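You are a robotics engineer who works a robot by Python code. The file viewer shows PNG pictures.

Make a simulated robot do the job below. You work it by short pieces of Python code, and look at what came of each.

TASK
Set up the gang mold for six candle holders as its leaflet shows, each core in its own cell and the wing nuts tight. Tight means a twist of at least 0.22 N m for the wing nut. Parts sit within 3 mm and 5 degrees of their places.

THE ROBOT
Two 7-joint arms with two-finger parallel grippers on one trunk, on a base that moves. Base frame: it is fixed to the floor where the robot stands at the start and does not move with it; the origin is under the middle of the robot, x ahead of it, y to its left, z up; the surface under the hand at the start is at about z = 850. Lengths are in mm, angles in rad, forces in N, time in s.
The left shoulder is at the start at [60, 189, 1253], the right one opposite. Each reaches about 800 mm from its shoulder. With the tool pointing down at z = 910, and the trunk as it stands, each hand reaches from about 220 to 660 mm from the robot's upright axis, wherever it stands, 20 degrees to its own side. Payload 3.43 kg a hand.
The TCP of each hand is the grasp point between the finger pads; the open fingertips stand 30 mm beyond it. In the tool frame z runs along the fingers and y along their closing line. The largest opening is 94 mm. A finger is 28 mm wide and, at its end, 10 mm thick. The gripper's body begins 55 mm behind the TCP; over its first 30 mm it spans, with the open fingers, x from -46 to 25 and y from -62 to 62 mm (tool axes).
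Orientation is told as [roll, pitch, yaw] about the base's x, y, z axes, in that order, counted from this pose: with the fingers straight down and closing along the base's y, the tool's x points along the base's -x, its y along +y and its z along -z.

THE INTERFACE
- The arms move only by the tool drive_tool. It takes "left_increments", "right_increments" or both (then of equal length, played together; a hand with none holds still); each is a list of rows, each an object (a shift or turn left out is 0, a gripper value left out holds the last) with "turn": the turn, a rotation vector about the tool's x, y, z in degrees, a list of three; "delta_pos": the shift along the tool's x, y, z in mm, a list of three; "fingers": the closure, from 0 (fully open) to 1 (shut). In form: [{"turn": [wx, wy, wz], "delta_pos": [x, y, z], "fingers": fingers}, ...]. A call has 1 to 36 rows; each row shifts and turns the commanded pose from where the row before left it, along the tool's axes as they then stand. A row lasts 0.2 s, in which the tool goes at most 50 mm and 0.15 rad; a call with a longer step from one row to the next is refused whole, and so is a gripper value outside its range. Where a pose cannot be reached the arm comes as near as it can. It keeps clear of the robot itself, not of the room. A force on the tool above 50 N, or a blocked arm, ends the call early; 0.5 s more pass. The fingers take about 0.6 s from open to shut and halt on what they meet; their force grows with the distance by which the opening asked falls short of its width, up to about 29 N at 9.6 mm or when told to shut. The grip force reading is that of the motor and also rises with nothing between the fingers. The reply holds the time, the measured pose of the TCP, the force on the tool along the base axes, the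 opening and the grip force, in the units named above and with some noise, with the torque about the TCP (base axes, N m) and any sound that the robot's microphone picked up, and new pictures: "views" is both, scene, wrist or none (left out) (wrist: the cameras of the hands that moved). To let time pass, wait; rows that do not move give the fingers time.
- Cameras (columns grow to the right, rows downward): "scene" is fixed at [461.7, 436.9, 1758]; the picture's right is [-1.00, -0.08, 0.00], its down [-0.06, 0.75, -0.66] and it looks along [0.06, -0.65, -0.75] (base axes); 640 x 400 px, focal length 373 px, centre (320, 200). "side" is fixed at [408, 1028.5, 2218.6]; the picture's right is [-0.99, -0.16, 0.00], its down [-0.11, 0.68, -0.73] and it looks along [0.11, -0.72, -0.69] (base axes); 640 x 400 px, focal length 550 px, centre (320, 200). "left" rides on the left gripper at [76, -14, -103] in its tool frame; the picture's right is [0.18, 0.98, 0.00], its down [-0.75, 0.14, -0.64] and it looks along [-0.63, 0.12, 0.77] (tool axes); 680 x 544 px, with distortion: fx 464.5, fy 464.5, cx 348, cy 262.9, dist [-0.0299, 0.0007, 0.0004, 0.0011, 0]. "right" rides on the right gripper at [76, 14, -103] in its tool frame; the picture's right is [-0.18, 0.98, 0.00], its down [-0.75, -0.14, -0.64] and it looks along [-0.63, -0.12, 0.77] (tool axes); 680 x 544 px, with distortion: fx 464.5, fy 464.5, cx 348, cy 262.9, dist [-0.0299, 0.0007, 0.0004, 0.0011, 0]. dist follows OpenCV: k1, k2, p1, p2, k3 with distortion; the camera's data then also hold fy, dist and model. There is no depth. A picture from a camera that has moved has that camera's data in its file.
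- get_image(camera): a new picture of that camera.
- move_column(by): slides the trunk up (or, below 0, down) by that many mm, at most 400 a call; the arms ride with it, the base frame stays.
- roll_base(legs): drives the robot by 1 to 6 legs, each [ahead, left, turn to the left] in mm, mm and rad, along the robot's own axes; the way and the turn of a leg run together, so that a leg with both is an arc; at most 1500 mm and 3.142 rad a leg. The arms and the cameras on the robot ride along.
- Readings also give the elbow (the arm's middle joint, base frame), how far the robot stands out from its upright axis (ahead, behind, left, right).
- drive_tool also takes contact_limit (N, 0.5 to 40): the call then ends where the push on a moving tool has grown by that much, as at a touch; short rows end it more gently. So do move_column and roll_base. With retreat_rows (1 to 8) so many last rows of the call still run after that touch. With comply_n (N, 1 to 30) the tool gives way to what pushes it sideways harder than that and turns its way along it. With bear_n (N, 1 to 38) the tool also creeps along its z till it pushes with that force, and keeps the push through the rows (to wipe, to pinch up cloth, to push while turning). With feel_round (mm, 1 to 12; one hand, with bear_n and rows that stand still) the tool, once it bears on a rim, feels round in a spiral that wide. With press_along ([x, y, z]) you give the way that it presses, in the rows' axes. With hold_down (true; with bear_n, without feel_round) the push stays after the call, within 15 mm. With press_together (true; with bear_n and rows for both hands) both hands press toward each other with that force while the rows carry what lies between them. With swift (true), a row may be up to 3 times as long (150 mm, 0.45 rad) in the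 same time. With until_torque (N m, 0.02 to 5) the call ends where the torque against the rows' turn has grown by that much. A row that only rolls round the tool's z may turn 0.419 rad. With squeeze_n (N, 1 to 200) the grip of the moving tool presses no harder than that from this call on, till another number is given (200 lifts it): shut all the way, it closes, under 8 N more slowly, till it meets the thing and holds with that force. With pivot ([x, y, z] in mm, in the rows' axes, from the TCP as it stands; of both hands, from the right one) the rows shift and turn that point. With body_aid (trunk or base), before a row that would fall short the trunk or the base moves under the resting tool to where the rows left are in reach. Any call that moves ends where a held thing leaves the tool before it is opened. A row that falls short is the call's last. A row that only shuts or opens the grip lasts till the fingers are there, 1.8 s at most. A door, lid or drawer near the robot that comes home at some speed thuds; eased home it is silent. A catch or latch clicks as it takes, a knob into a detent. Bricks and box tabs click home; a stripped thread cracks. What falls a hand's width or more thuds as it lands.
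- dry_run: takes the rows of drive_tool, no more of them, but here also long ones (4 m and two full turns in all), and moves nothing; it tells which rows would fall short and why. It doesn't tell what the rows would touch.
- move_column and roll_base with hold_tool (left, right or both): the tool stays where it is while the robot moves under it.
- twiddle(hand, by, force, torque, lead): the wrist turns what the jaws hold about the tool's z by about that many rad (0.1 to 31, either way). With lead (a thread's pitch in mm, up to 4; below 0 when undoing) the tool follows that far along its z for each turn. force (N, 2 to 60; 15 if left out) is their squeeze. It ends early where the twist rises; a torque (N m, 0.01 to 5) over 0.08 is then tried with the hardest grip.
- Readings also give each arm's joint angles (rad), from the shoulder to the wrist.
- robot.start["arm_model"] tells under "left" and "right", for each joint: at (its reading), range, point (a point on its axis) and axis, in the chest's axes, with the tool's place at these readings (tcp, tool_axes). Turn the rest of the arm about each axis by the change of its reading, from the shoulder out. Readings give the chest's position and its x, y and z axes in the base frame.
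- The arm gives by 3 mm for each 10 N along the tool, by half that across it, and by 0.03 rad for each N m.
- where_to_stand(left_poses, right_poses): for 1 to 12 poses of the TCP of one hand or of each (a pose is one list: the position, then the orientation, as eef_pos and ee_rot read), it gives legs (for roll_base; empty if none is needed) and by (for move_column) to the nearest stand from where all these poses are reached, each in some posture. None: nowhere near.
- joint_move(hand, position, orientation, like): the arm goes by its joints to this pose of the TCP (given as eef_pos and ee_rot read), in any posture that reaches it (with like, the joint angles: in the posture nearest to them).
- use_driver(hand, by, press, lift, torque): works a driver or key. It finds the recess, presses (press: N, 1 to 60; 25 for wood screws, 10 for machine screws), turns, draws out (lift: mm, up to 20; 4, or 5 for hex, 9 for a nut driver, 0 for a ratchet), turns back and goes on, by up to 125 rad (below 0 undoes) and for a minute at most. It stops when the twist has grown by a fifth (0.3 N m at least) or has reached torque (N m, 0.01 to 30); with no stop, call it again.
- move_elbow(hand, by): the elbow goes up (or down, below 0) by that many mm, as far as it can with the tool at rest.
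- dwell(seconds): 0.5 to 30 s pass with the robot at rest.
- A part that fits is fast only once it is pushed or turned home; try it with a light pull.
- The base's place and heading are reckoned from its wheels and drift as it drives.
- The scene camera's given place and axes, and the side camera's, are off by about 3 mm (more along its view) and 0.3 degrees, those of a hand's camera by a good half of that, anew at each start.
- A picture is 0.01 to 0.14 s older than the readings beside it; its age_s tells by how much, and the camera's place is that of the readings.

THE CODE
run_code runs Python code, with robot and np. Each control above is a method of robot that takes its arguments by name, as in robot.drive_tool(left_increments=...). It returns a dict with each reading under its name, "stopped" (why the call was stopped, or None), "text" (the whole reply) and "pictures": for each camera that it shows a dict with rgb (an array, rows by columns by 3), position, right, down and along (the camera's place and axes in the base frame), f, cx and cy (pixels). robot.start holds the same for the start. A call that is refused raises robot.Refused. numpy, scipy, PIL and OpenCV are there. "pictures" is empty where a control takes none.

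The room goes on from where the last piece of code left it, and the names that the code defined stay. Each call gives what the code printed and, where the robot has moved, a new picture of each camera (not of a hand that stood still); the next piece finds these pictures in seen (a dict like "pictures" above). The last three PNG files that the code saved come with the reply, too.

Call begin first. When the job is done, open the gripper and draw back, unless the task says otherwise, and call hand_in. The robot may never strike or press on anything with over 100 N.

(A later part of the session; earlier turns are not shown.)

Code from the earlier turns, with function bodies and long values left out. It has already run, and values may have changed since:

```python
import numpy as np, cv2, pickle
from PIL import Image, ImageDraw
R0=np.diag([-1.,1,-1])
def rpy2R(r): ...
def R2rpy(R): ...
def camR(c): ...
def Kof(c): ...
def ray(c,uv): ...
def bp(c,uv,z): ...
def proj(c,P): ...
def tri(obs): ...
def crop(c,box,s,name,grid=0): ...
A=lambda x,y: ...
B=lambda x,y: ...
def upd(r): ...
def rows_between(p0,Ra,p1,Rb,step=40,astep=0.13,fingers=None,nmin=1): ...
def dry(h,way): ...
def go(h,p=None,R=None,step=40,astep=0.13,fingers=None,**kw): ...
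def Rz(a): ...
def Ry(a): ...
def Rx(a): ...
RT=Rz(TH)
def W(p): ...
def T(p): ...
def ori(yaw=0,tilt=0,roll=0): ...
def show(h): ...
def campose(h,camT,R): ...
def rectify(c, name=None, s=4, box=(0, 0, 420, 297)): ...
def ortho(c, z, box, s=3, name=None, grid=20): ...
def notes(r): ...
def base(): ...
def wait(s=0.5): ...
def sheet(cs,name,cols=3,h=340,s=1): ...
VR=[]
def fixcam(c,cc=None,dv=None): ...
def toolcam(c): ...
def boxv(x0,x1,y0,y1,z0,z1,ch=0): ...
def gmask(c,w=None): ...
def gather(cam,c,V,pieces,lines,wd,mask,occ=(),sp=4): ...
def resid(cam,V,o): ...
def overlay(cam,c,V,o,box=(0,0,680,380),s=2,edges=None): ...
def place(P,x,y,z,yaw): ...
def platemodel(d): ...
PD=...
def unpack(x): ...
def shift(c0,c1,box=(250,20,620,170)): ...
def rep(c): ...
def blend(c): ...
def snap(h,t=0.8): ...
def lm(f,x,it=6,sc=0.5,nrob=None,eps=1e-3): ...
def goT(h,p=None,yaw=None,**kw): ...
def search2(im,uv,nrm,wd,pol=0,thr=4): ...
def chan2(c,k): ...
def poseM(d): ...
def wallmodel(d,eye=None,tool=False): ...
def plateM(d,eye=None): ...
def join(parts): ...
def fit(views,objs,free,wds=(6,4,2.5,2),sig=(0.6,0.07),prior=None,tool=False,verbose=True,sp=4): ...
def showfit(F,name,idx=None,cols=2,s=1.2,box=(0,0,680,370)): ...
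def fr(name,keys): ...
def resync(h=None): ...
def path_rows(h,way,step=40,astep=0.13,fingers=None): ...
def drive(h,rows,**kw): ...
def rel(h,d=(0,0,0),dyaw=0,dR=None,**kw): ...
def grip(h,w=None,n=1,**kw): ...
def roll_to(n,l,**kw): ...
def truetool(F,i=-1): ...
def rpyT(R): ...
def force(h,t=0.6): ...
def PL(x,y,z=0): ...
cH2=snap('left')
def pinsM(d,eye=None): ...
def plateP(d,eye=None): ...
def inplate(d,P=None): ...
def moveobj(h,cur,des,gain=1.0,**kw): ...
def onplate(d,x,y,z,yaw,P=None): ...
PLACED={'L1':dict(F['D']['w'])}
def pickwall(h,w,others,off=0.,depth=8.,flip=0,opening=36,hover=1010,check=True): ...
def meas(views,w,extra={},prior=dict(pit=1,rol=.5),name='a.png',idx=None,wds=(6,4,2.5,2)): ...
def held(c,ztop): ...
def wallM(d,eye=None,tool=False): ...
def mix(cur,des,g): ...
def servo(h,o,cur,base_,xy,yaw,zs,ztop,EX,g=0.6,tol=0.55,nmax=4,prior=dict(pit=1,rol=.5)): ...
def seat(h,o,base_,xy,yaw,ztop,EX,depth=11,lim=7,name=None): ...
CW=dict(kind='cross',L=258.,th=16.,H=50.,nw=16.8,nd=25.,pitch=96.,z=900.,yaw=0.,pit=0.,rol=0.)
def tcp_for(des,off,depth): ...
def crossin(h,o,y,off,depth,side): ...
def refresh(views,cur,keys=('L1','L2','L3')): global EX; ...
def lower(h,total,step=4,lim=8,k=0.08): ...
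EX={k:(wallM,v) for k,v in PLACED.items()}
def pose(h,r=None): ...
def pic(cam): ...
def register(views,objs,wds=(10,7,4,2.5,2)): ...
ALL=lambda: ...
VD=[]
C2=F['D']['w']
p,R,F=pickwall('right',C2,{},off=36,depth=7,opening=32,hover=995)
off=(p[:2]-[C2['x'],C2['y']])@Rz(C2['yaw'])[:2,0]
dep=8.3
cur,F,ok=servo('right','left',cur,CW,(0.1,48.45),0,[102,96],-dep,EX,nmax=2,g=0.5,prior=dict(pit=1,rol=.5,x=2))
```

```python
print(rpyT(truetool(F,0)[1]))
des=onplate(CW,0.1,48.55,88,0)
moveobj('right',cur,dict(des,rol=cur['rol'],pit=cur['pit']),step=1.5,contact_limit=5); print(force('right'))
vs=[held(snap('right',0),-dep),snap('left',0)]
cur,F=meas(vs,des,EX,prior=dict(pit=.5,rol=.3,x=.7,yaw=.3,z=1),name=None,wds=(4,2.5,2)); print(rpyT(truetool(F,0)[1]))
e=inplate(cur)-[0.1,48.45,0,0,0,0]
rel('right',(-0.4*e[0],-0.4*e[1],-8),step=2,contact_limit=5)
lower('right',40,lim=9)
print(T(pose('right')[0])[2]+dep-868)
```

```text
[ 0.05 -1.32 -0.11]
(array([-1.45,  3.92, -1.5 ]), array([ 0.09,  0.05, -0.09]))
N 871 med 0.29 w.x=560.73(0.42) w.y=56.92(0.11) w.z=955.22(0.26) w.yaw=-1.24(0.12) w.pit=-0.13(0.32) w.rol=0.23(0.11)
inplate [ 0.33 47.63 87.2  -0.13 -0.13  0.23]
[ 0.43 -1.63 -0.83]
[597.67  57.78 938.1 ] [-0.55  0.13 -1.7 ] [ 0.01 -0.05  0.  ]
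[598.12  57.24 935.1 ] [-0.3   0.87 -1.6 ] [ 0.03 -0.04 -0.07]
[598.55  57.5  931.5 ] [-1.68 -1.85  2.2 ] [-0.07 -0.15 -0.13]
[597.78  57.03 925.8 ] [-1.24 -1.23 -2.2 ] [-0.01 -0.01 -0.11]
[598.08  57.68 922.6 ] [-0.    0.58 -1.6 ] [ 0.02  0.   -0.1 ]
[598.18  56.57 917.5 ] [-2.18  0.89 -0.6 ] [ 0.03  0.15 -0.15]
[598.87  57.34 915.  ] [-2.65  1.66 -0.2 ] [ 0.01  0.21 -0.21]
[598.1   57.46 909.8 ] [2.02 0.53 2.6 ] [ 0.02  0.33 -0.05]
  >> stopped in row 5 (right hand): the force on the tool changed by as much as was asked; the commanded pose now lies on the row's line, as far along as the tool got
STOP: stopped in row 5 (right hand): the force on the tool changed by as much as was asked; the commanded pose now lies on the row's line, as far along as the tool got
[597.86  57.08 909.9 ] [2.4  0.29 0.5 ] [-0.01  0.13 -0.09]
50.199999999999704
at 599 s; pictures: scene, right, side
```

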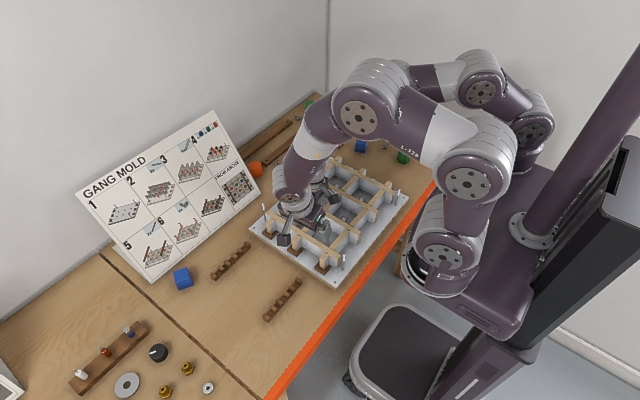

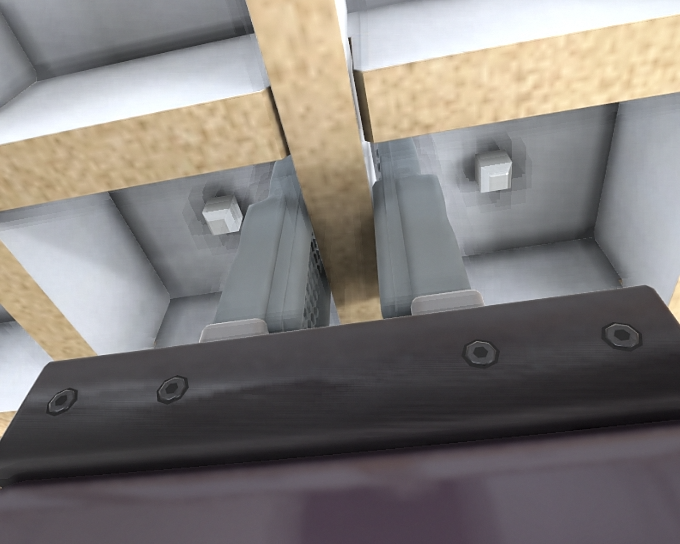

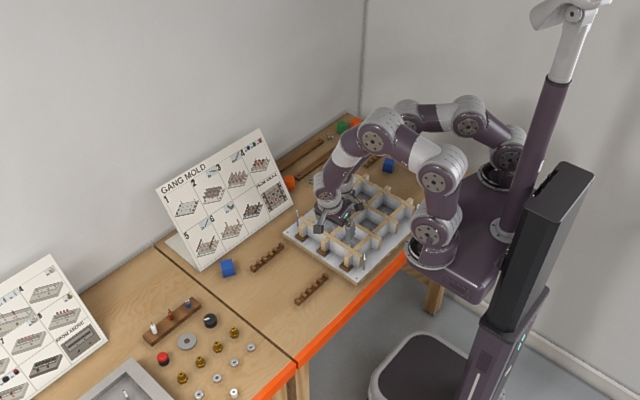

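```python
grip('right',28); print(force('right'))
go('left',W([500,260,1050]),ori(-40))
rel('right',(0,0,20),step=5,contact_limit=6); go('right',W([595,40,1040]),ori(0),step=25); grip('right',94)
PLACED['C2']=onplate(dict(CW,bot=0),0.1,48.45,50,0); EX={k:(wallM,v) for k,v in PLACED.items()}
src=open('lib5.py').read(); i=src.index('def gather('); j=src.index('def resid(')
g=src[i:j].replace('min(60,','min(200,')
g=g.replace("    hulls=[];E=[]\n","    hulls=[];E=[]; H3=[ConvexHull(V[np.array(p[0])]).equations for p in pieces]\n")
g=g.replace("""            if eq is None or pj==pi or (isinstance(pi,(tuple,list)) and pj in pi): continue
""","""            if pj==pi or (isinstance(pi,(tuple,list)) and pj in pi): continue
            if not ok.any(): break
            e3=H3[pj]; a0=e3[:,:3]@cam['position']+e3[:,3]-1.2; a1=P@e3[:,:3].T+e3[:,3]-1.2
            with np.errstate(all='ignore'): tt=a0/(a0-a1)
            tin=np.where((a0>0)&(a1<=0),tt,0).max(1); tout=np.where((a0<=0)&(a1>0),tt,1).min(1)
            ok&=((a0>0)&(a1>0)).any(1)|(tin>tout)
            if eq is None or isinstance(pi,(tuple,list)) or pi<0 or pieces[pj][1]!=ch: continue
""")
open('lib14.py','w').write(g); exec(g)
VP=[snap('left'),snap('right',0)]
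for p,y in [((450,20,1080),0),((450,-110,1080),0),((560,-130,1060),70)]:
    goT('right',p,y); VP.append(snap('right'))
F=fit(VP,ALL(),[(o,k) for o in PLACED for k in ('x','y','z','yaw','pit')],prior=dict(pit=.5,x=1,y=1,z=2,yaw=.5),wds=(3,2),verbose=False)
print(F['med'],F['N'],F['dv'])
for k in PLACED: print(k,inplate(F['D'][k]))
showfit(F,'a.png',s=1.1)
VK=[]
for p,y in [((470,-330,1010),0),((610,-320,1000),0),((540,-350,1020),60)]:
    goT('right',p,y); VK.append(snap('right'))
sheet(VK,'b.png',2,s=1.2)
```

```text
(array([ 0.36, -0.01,  0.6 ]), array([-0.01,  0.  ,  0.02]))
0.19586625208403402 3220 [[ 0.44 -0.17 -1.07  0.01 -0.08 -0.04]
 [ 0.05 -1.16  0.25 -0.1   0.05 -0.  ]
 [-1.2  -0.63 -0.76 -0.11  0.05 -0.01]
 [ 0.09 -1.27  0.39  0.   -0.05 -0.06]
 [-0.48 -0.24 -0.26  0.1  -0.03  0.02]]
L1 [ 96.68   0.59  49.72 -89.92  -0.03   0.  ]
L2 [  0.54  -0.16  49.48 -89.82   0.16   0.  ]
L3 [-95.79  -0.05  49.79 -89.91   0.08   0.  ]
C1 [  0.27 144.58  50.27  -0.    -0.09   0.  ]
C3 [  0.58 -47.57  49.94   0.02  -0.03   0.  ]
C4 [   0.36 -143.68   49.83    0.11   -0.12    0.  ]
C2 [ 0.08 48.33 49.78  0.16  0.06  0.  ]
at 624 s; pictures: scene, right, left, side, a.png, b.png
```

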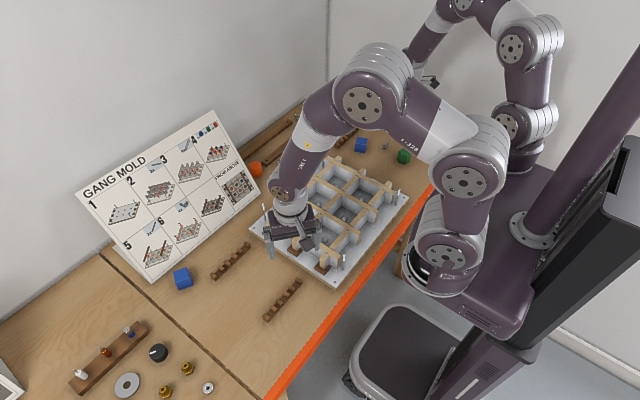

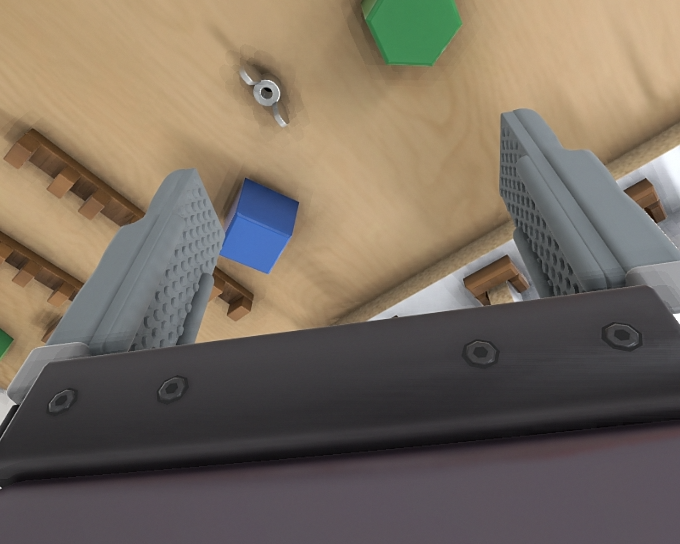

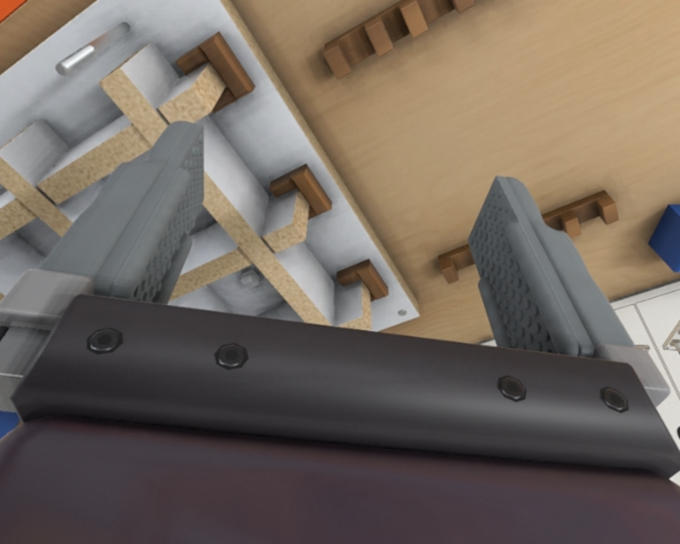

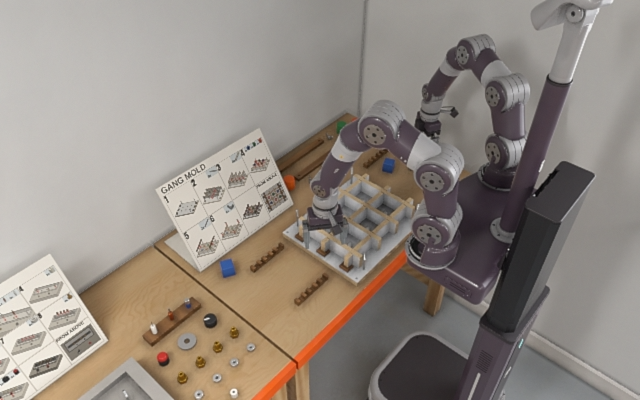

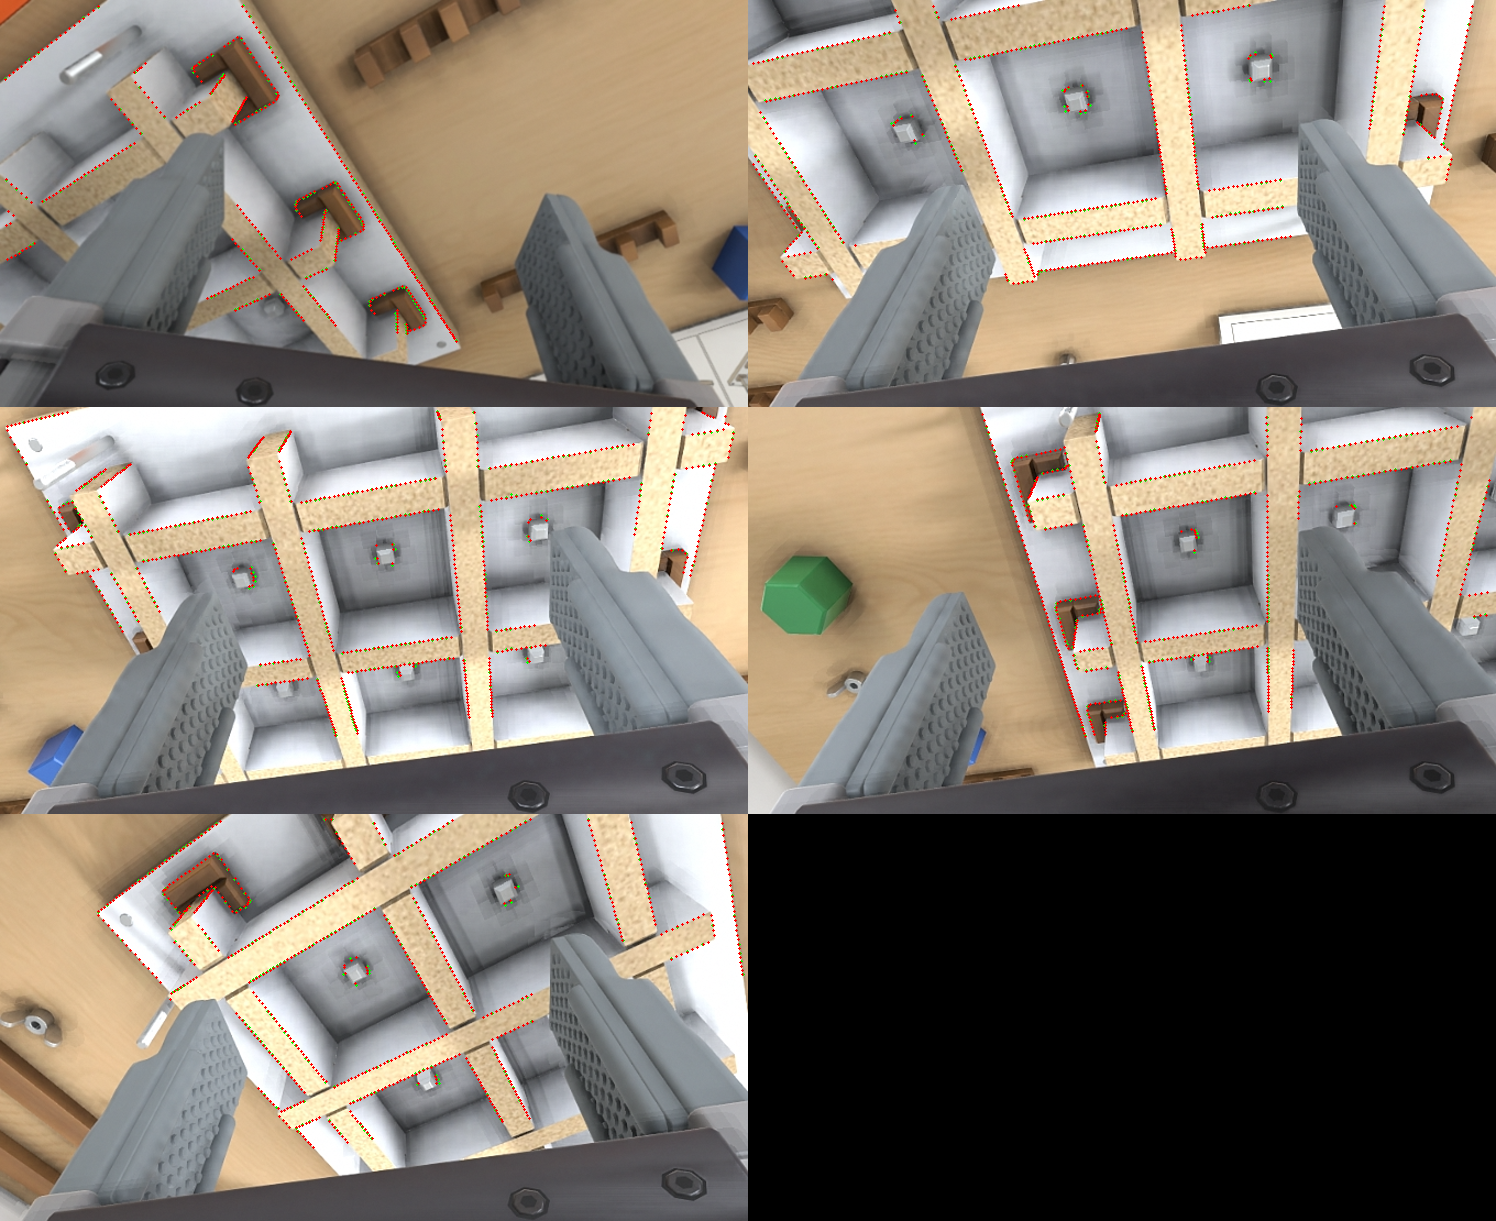

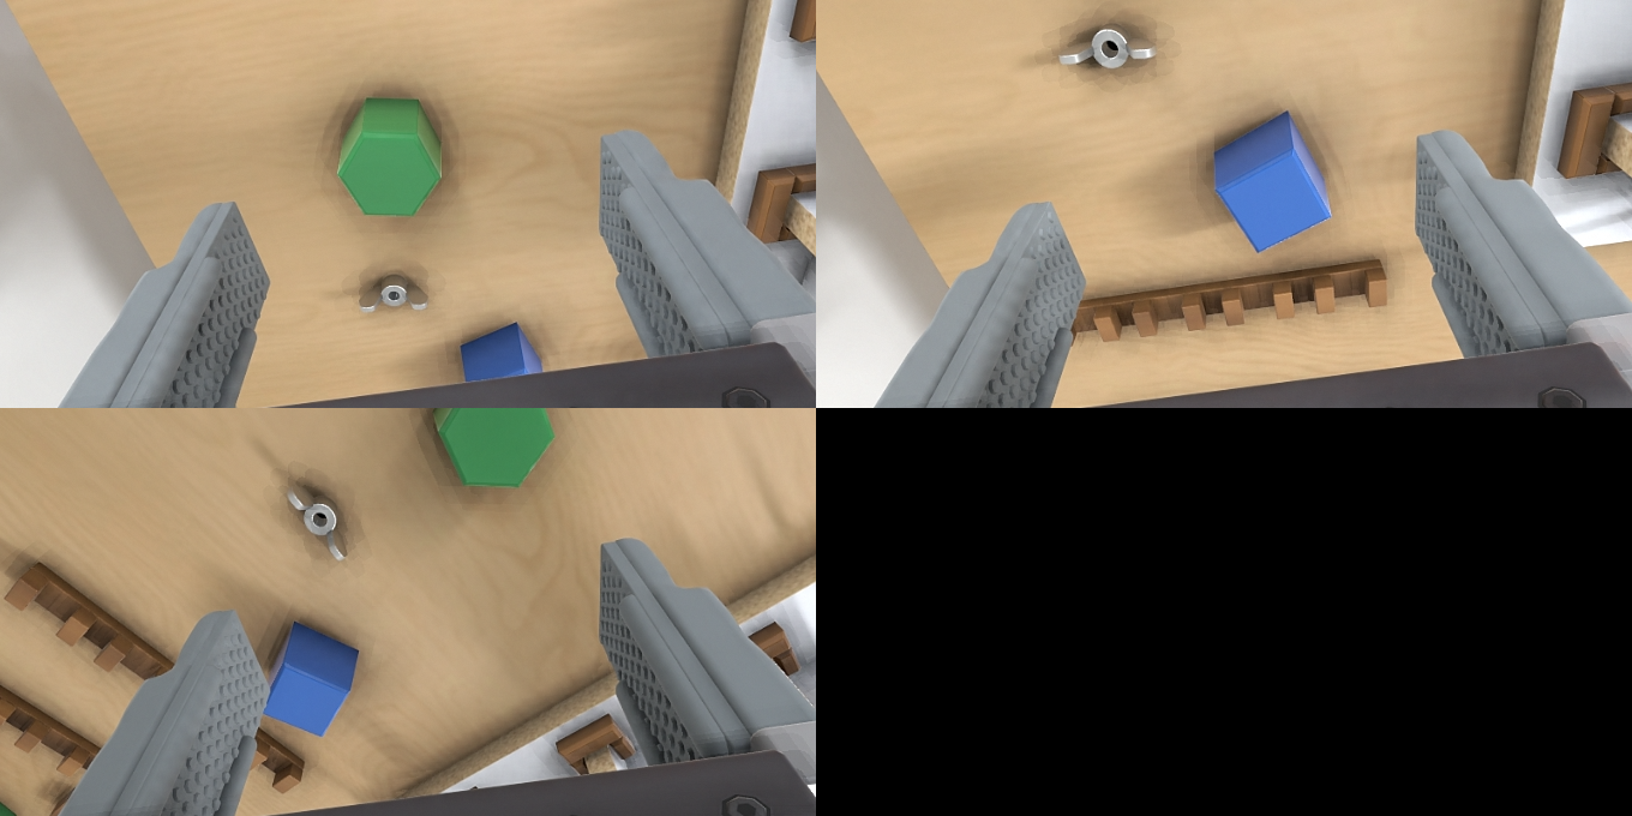

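```python
for k in PLACED: PLACED[k]=dict(F['D'][k],z=917.9,pit=0.)
EX={k:(wallM,v) for k,v in PLACED.items()}
lib15=r'''
def coreM(d,eye=None,tool=False):
    M,t=poseM(d)
    if not tool: M=RT@M; t=W(t)
    else: M=R0@M; t=R0@t
    n=d['n']; a=np.radians((np.arange(n)+.5)*360/n); k=1/np.cos(np.pi/n); V=[]
    for r,z in ((d['ab'],0),(d['at'],d['H']-1.2),(d['at']-1.2,d['H'])):
        V+=[[r*k*np.cos(q),r*k*np.sin(q),z] for q in a]
    return np.array(V)@M.T+t,[(list(range(len(V))),d['ch'],-1)],[]
'''
open('lib15.py','w').write(lib15); exec(lib15)
GR=dict(n=6,ab=21.,at=19.,H=45.,ch='GR',z=849.3,yaw=0.,pit=0.,rol=0.)
BL=dict(n=4,ab=20.,at=18.,H=45.,ch='BR',z=849.3,yaw=0.,pit=0.,rol=0.)
VA=VK+[c for c in VR[:1]]
sheet([ortho(fixcam(c),z,(450,700,-390,-270),2.5) for z in (890,896) for c in VK],'a.png',6)
```

```text
at 624 s; pictures: a.png
```

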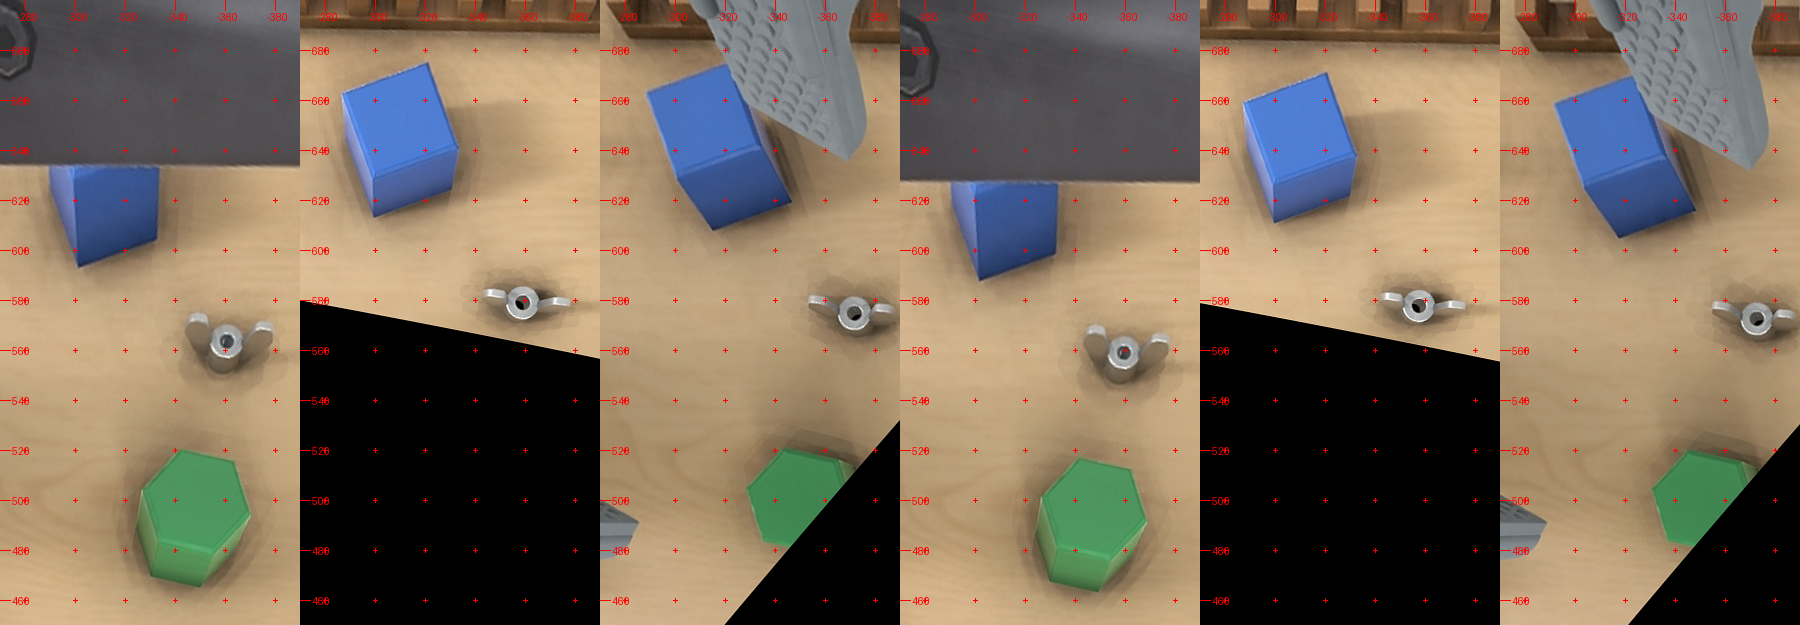

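```python
F=fit(VK,{'g':(coreM,dict(GR,x=501.,y=-349.,yaw=-12.,H=40.)),'b':(coreM,dict(BL,x=653.,y=-311.,yaw=20.,H=40.)),'P':(plateP,PD),'L2':EX['L2'],'L3':EX['L3'],'L1':EX['L1']},[(o,k) for o in 'gb' for k in 'x y yaw ab at'.split()]+[(('g','b'),'H')],verbose=2)
G1,B1=F['D']['g'],F['D']['b']; showfit(F,'a.png')
sheet([crop(VK[0],(290,210,370,280),8,None,10),crop(VK[1],(195,5,295,75),8,None,10),crop(VK[2],(225,55,305,135),7,None,10),crop(VR[5],(0,125,50,185),9,None,10)],'b.png',2)
```

```text
N 483 med 0.08 g.x=499.50(0.27) g.y=-349.83(0.27) g.yaw=-12.71(0.45) g.ab=20.71(0.12) g.at=19.40(0.10) b.x=652.99(0.29) b.y=-311.03(0.23) b.yaw=19.74(0.28) b.ab=19.70(0.12) b.at=18.52(0.13) g.H=38.98(0.31)
[[-0.88 -0.66 -0.34 -0.05  0.04  0.05]
 [ 0.1  -0.75 -0.6  -0.03  0.02 -0.04]
 [-0.38 -0.21 -0.53 -0.03  0.02 -0.01]]
at 624 s; pictures: a.png, b.png
```

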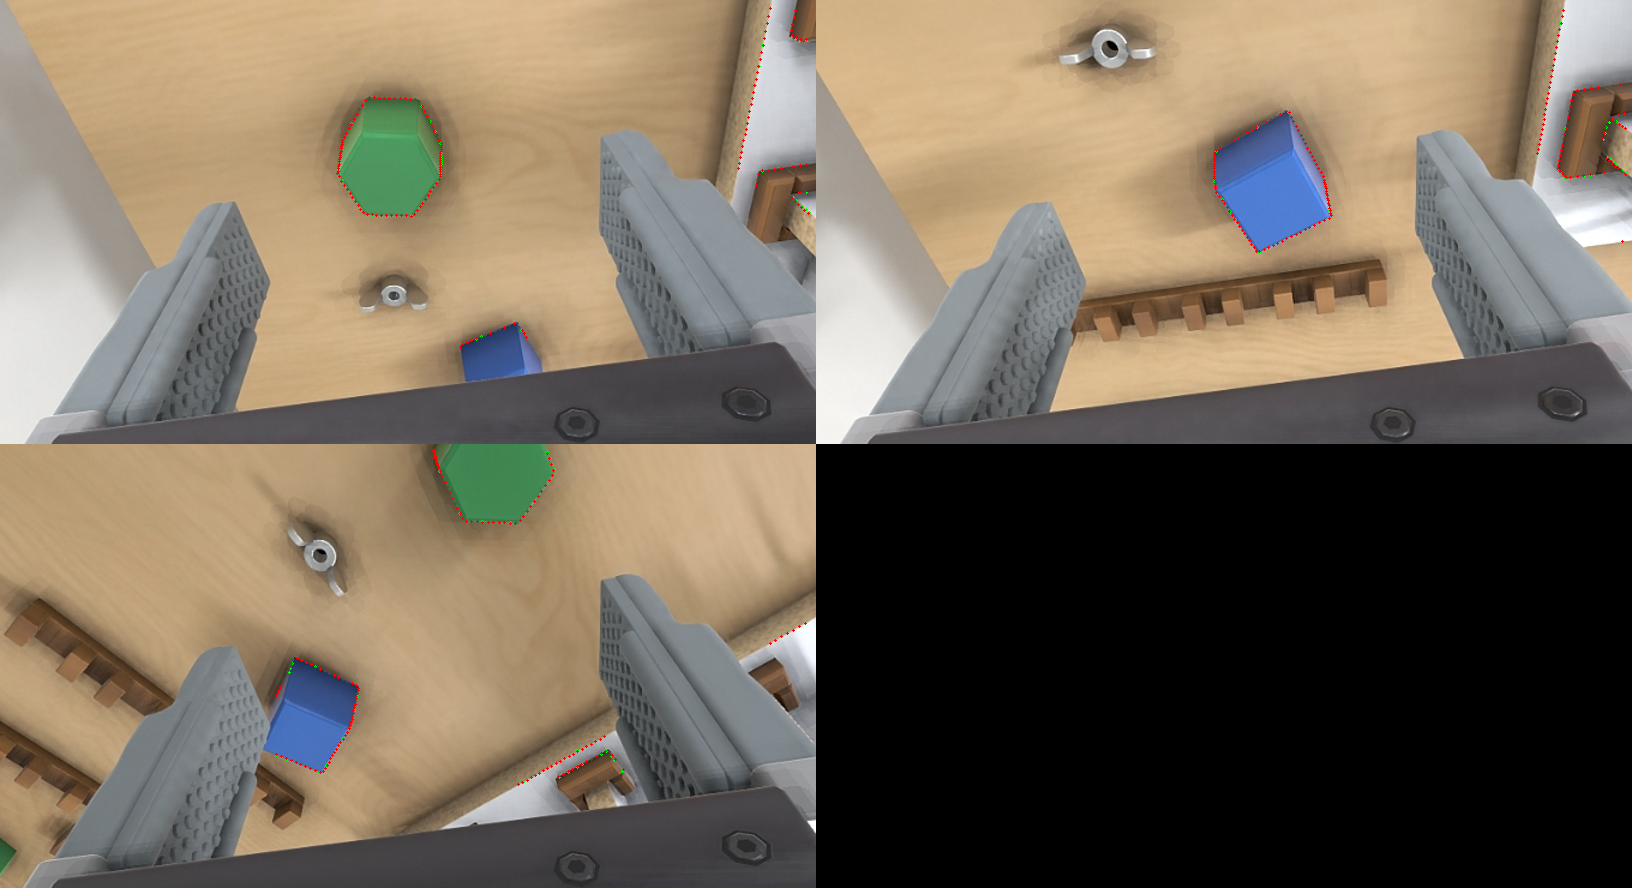

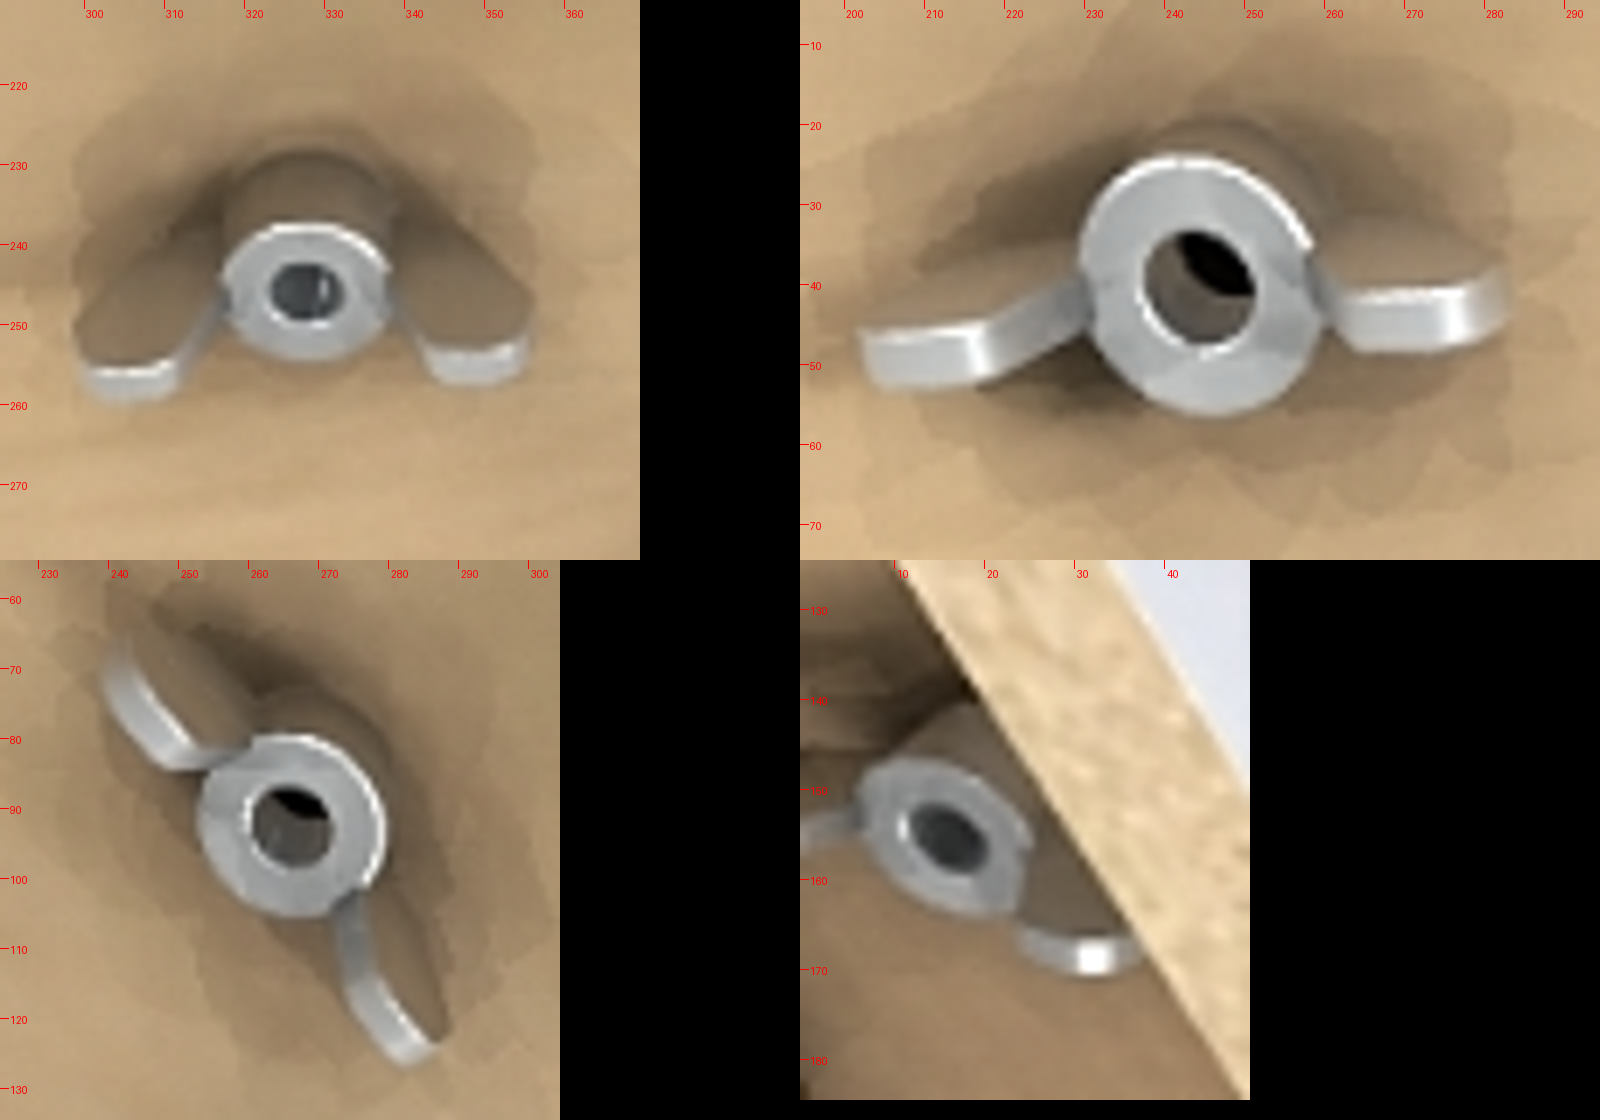

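```python
def planeview(cam,O,ex,ey,box,s,grid=5):
    xs=box[0]+(np.arange(int((box[1]-box[0])*s))+.5)/s; ys=box[2]+(np.arange(int((box[3]-box[2])*s))+.5)/s
    X,Y=np.meshgrid(xs,ys); P=np.array(O,float)+X[...,None]*np.array(ex,float)+Y[...,None]*np.array(ey,float)
    uv=proj(cam,P.reshape(-1,3)).reshape(len(ys),len(xs),2).astype(np.float32)
    I=Image.fromarray(cv2.remap(cam['rgb'],uv[...,0],uv[...,1],cv2.INTER_CUBIC)); d=ImageDraw.Draw(I)
    if grid:
      for x in range(int(np.ceil(box[0]/grid))*grid,int(box[1]),grid):
        if x%(2*grid)==0: d.text(((x-box[0])*s-5,0),str(x),fill=(255,0,0))
        for y in range(int(np.ceil(box[2]/grid))*grid,int(box[3]),grid):
            a,b=(x-box[0])*s,(y-box[2])*s; d.line([a-1,b,a+1,b],fill=(255,0,0)); d.line([a,b-1,a,b+1],fill=(255,0,0))
      for y in range(int(np.ceil(box[2]/grid))*grid,int(box[3]),grid): d.text((0,(y-box[2])*s-5),str(y),fill=(255,0,0))
    return I
c=cH2; print(c['w'])
sheet([planeview(toolcam(cH2),[14,0,0],[0,1,0],[0,0,1],(-40,40,-40,40),10),planeview(toolcam(VK[0]),[14,0,0],[0,1,0],[0,0,1],(10,80,-40,40),10)],'a.png',2)
```

```text
20.2
at 624 s; pictures: a.png
```

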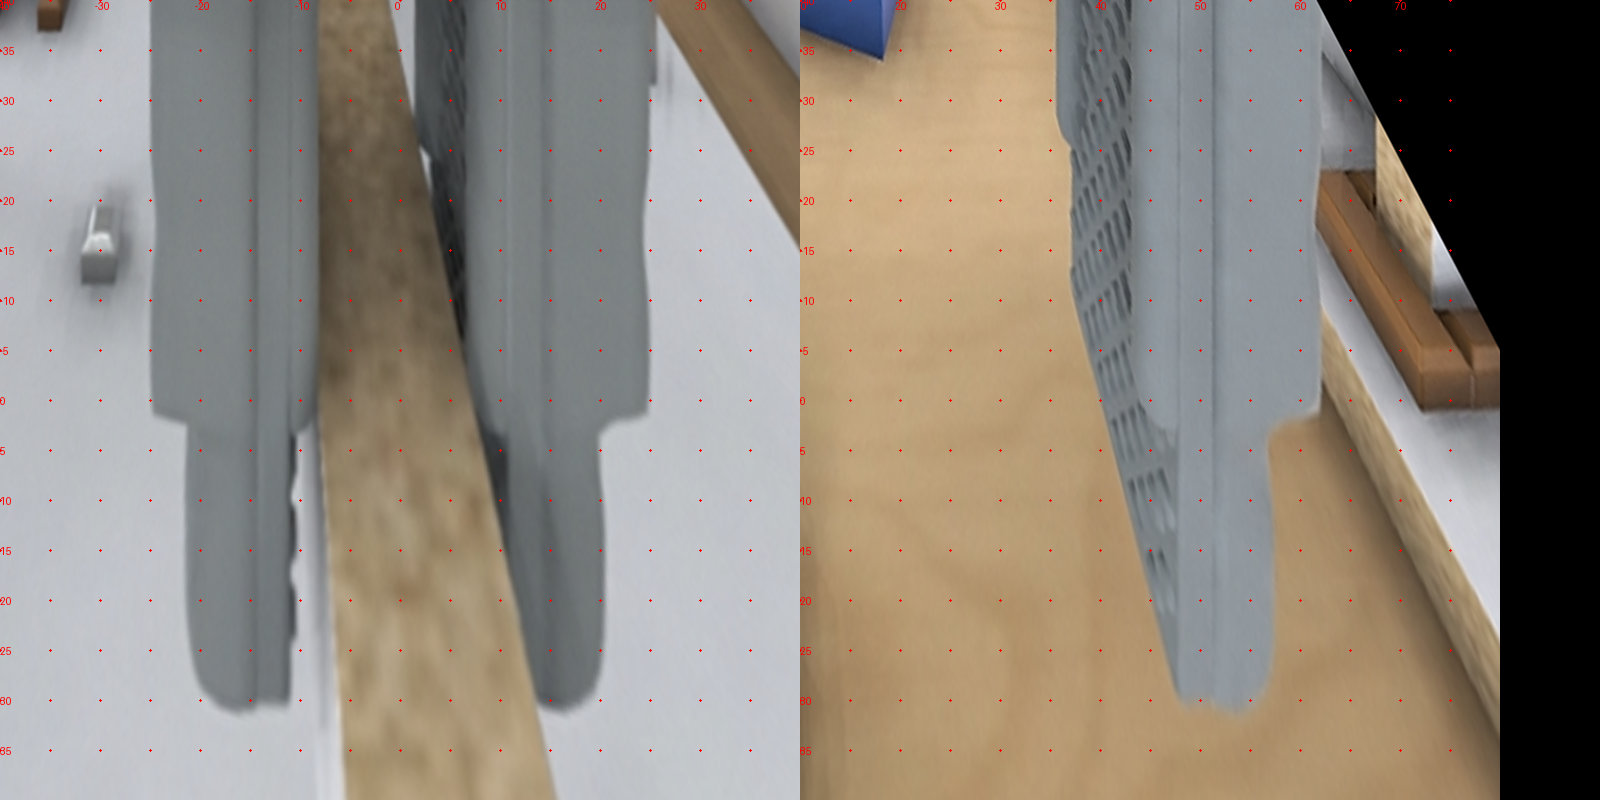

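```python
for d in (G1,B1): d['H']=39.3
GR.update(ab=G1['ab'],at=G1['at'],H=39.3); BL.update(ab=B1['ab'],at=B1['at'],H=39.3)
DZ=14.
def pickcore(h,k,yaw,hover=985,opening=58,others={}):
    zt=k['z']+k['H']
    goT(h,(k['x'],k['y'],hover),yaw); grip(h,opening)
    goT(h,(k['x'],k['y'],zt+40),yaw,step=25)
    c=snap(h); F=fit([c],dict(others,w=(coreM,k)),fr('w','x y' if k['n']>8 else 'x y yaw'),sig=None,prior=dict(yaw=2)); k2=F['D']['w']
    p=T(c['tcp']); print('hover',p)
    assert F['med']<0.5 and np.hypot(k2['x']-p[0],k2['y']-p[1])<6
    r=rel(h,(0.8*(k2['x']-p[0]),0.8*(k2['y']-p[1]),zt+DZ-p[2]),k2['yaw']-k['yaw'],step=8,contact_limit=5); assert not r['stopped']
    c=snap(h); F=fit([c],dict(others,w=(coreM,k2)),fr('w','x y'),sig=None); k2=F['D']['w']; p=T(c['tcp']); print('at',p)
    e=np.array([k2['x']-p[0],k2['y']-p[1]])
    if np.abs(e).max()>1.0: rel(h,(0.6*e[0],0.6*e[1],0))
    grip(h,None,squeeze_n=20); print(force(h)); show(h)
    rel(h,(0,0,10),step=4); rel(h,(0,0,60),step=20); print(force(h)); show(h)
    return k2
k2=pickcore('right',G1,G1['yaw']+30)
cG=snap('right',0)
for pr,tl in [((470,-90,1100),50),((480,-60,1080),60)]:
    print(dry('right',[(W([480,-250,1060]),ori(60,10)),(W(pr),ori(90,tl))]))
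R=ori(-90,45); p=campose('left',[480,190,1040],R); print(T(p)); print(dry('left',[(p,R)]))
```

```text
N 135 med 0.38 w.x=500.43(0.08) w.y=-349.64(0.06) w.yaw=-13.55(0.37)
hover [ 499.27 -350.31  930.03]
N 159 med 0.25 w.x=499.22(0.06) w.y=-349.28(0.04)
at [ 499.22 -349.48  901.44]
(array([0.79, 0.25, 3.  ]), array([ 0.04, -0.02,  0.02]))
right T [ 499.98 -350.29  902.1 ] rpyT [ 0.23  0.   16.43] F [0.79 0.25 3.  ] tq [ 0.04 -0.02  0.02] w 39.0 g 18.7 q [ 0.48  0.64  0.83  1.48  0.02  0.19 -0.79]
(array([-0.49, -0.54, -0.5 ]), array([-0.02, -0.  ,  0.02]))
right T [ 498.85 -346.52  971.  ] rpyT [ 0.23 -0.06 16.37] F [-0.49 -0.54 -0.5 ] tq [-0.02 -0.    0.02] w 39.0 g 18.7 q [ 0.47  0.43  0.79  1.62  0.01  0.3  -0.78]
every row is in reach
right hand would fall short: row 14 (row 14: joint 6, 7 at its end (1 is at the shoulder); short by 22.0 mm and 0.122 rad; another posture of the arm reaches the last pose; with body_aid the robot looks for a place from which the rows are in reach)
[ 494.     63.43 1020.91]
every row is in reach
at 634 s; pictures: scene, right, side
```

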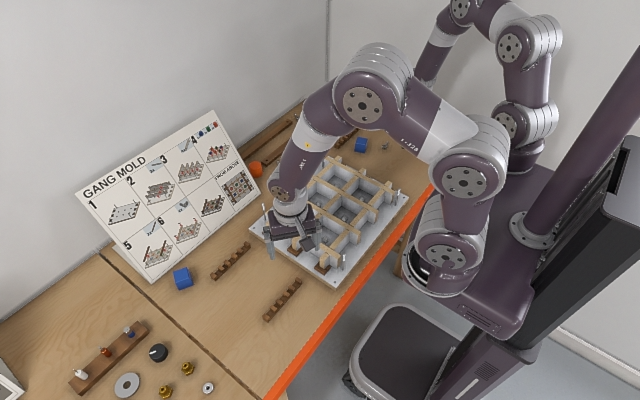

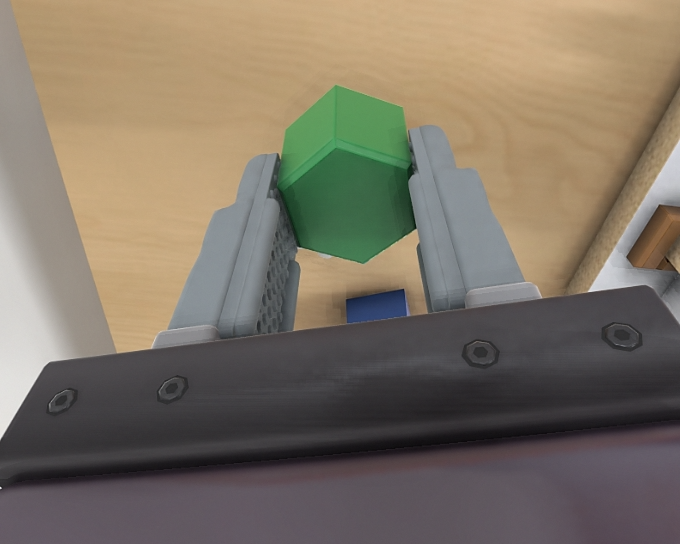

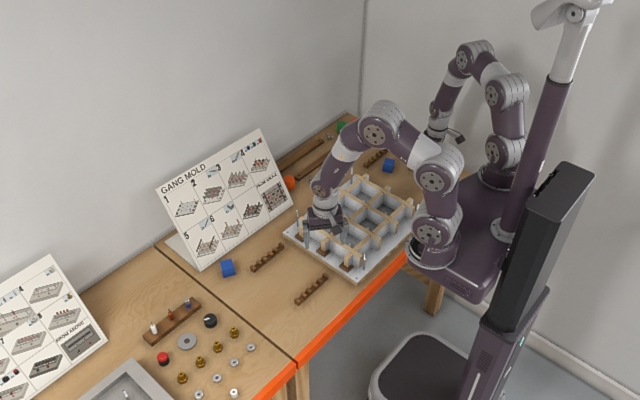

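```python
for tl,cz in ((65,1025),(58,1040),(50,1050)):
    R=ori(-90,tl); p=campose('left',[480,180,cz],R); t=dry('left',[(W([490,200,1060]),ori(-80,20)),(p,R)]); print(tl,T(p),t)
    if 'every row' in t: break
drive('left',path_rows('left',[(W([490,200,1060]),ori(-80,20)),(p,R)])); show('left')
zr={65:1095,58:1075,50:1050}[tl]
way=[(W([480,-300,1040]),ori(40,0)),(W([480,-250,1060]),ori(60,10)),(W([475,-105,zr]),ori(90,50))]
t=dry('right',way); print(t); assert 'every row' in t
drive('right',path_rows('right',way,step=25,astep=0.09)); show('right')
cU=snap('left'); cG2=snap('right',0); crop(cU,(200,80,520,340),4,'a.png',20)
```

```text
65 [ 494.     54.53 1050.35] left hand would fall short: row 12, 13 (row 12: joint 6, 7 at its end (1 is at the shoulder); short by 10.0 mm and 0.087 rad; another posture of the arm reaches the last pose; with body_aid the robot looks for a place from which the rows are in reach)
58 [ 494.     52.38 1049.87] left hand would fall short: row 12 (row 12: joint 6, 7 at its end (1 is at the shoulder); short by 12.0 mm and 0.07 rad; another posture of the arm reaches the last pose; with body_aid the robot looks for a place from which the rows are in reach)
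50 [ 494.     52.25 1042.01] every row is in reach
left T [ 493.13   54.11 1043.  ] rpyT [ -0.06 -49.9  -89.57] F [-1.   0.1 -0.1] tq [-0.01 -0.01  0.  ] w 94.2 g 0.1 q [ 0.09  0.06  1.27  1.49  1.24  0.94 -2.74]
every row is in reach
right T [ 476.99 -105.43 1049.1 ] rpyT [  0.11 -49.79  89.88] F [ 0.24 -0.2   0.3 ] tq [-0.02  0.01  0.02] w 39.0 g 19.0 q [ 0.24  0.14  1.15  1.59  1.12  0.96 -2.83]
at 643 s; pictures: scene, right, left, side, a.png
```

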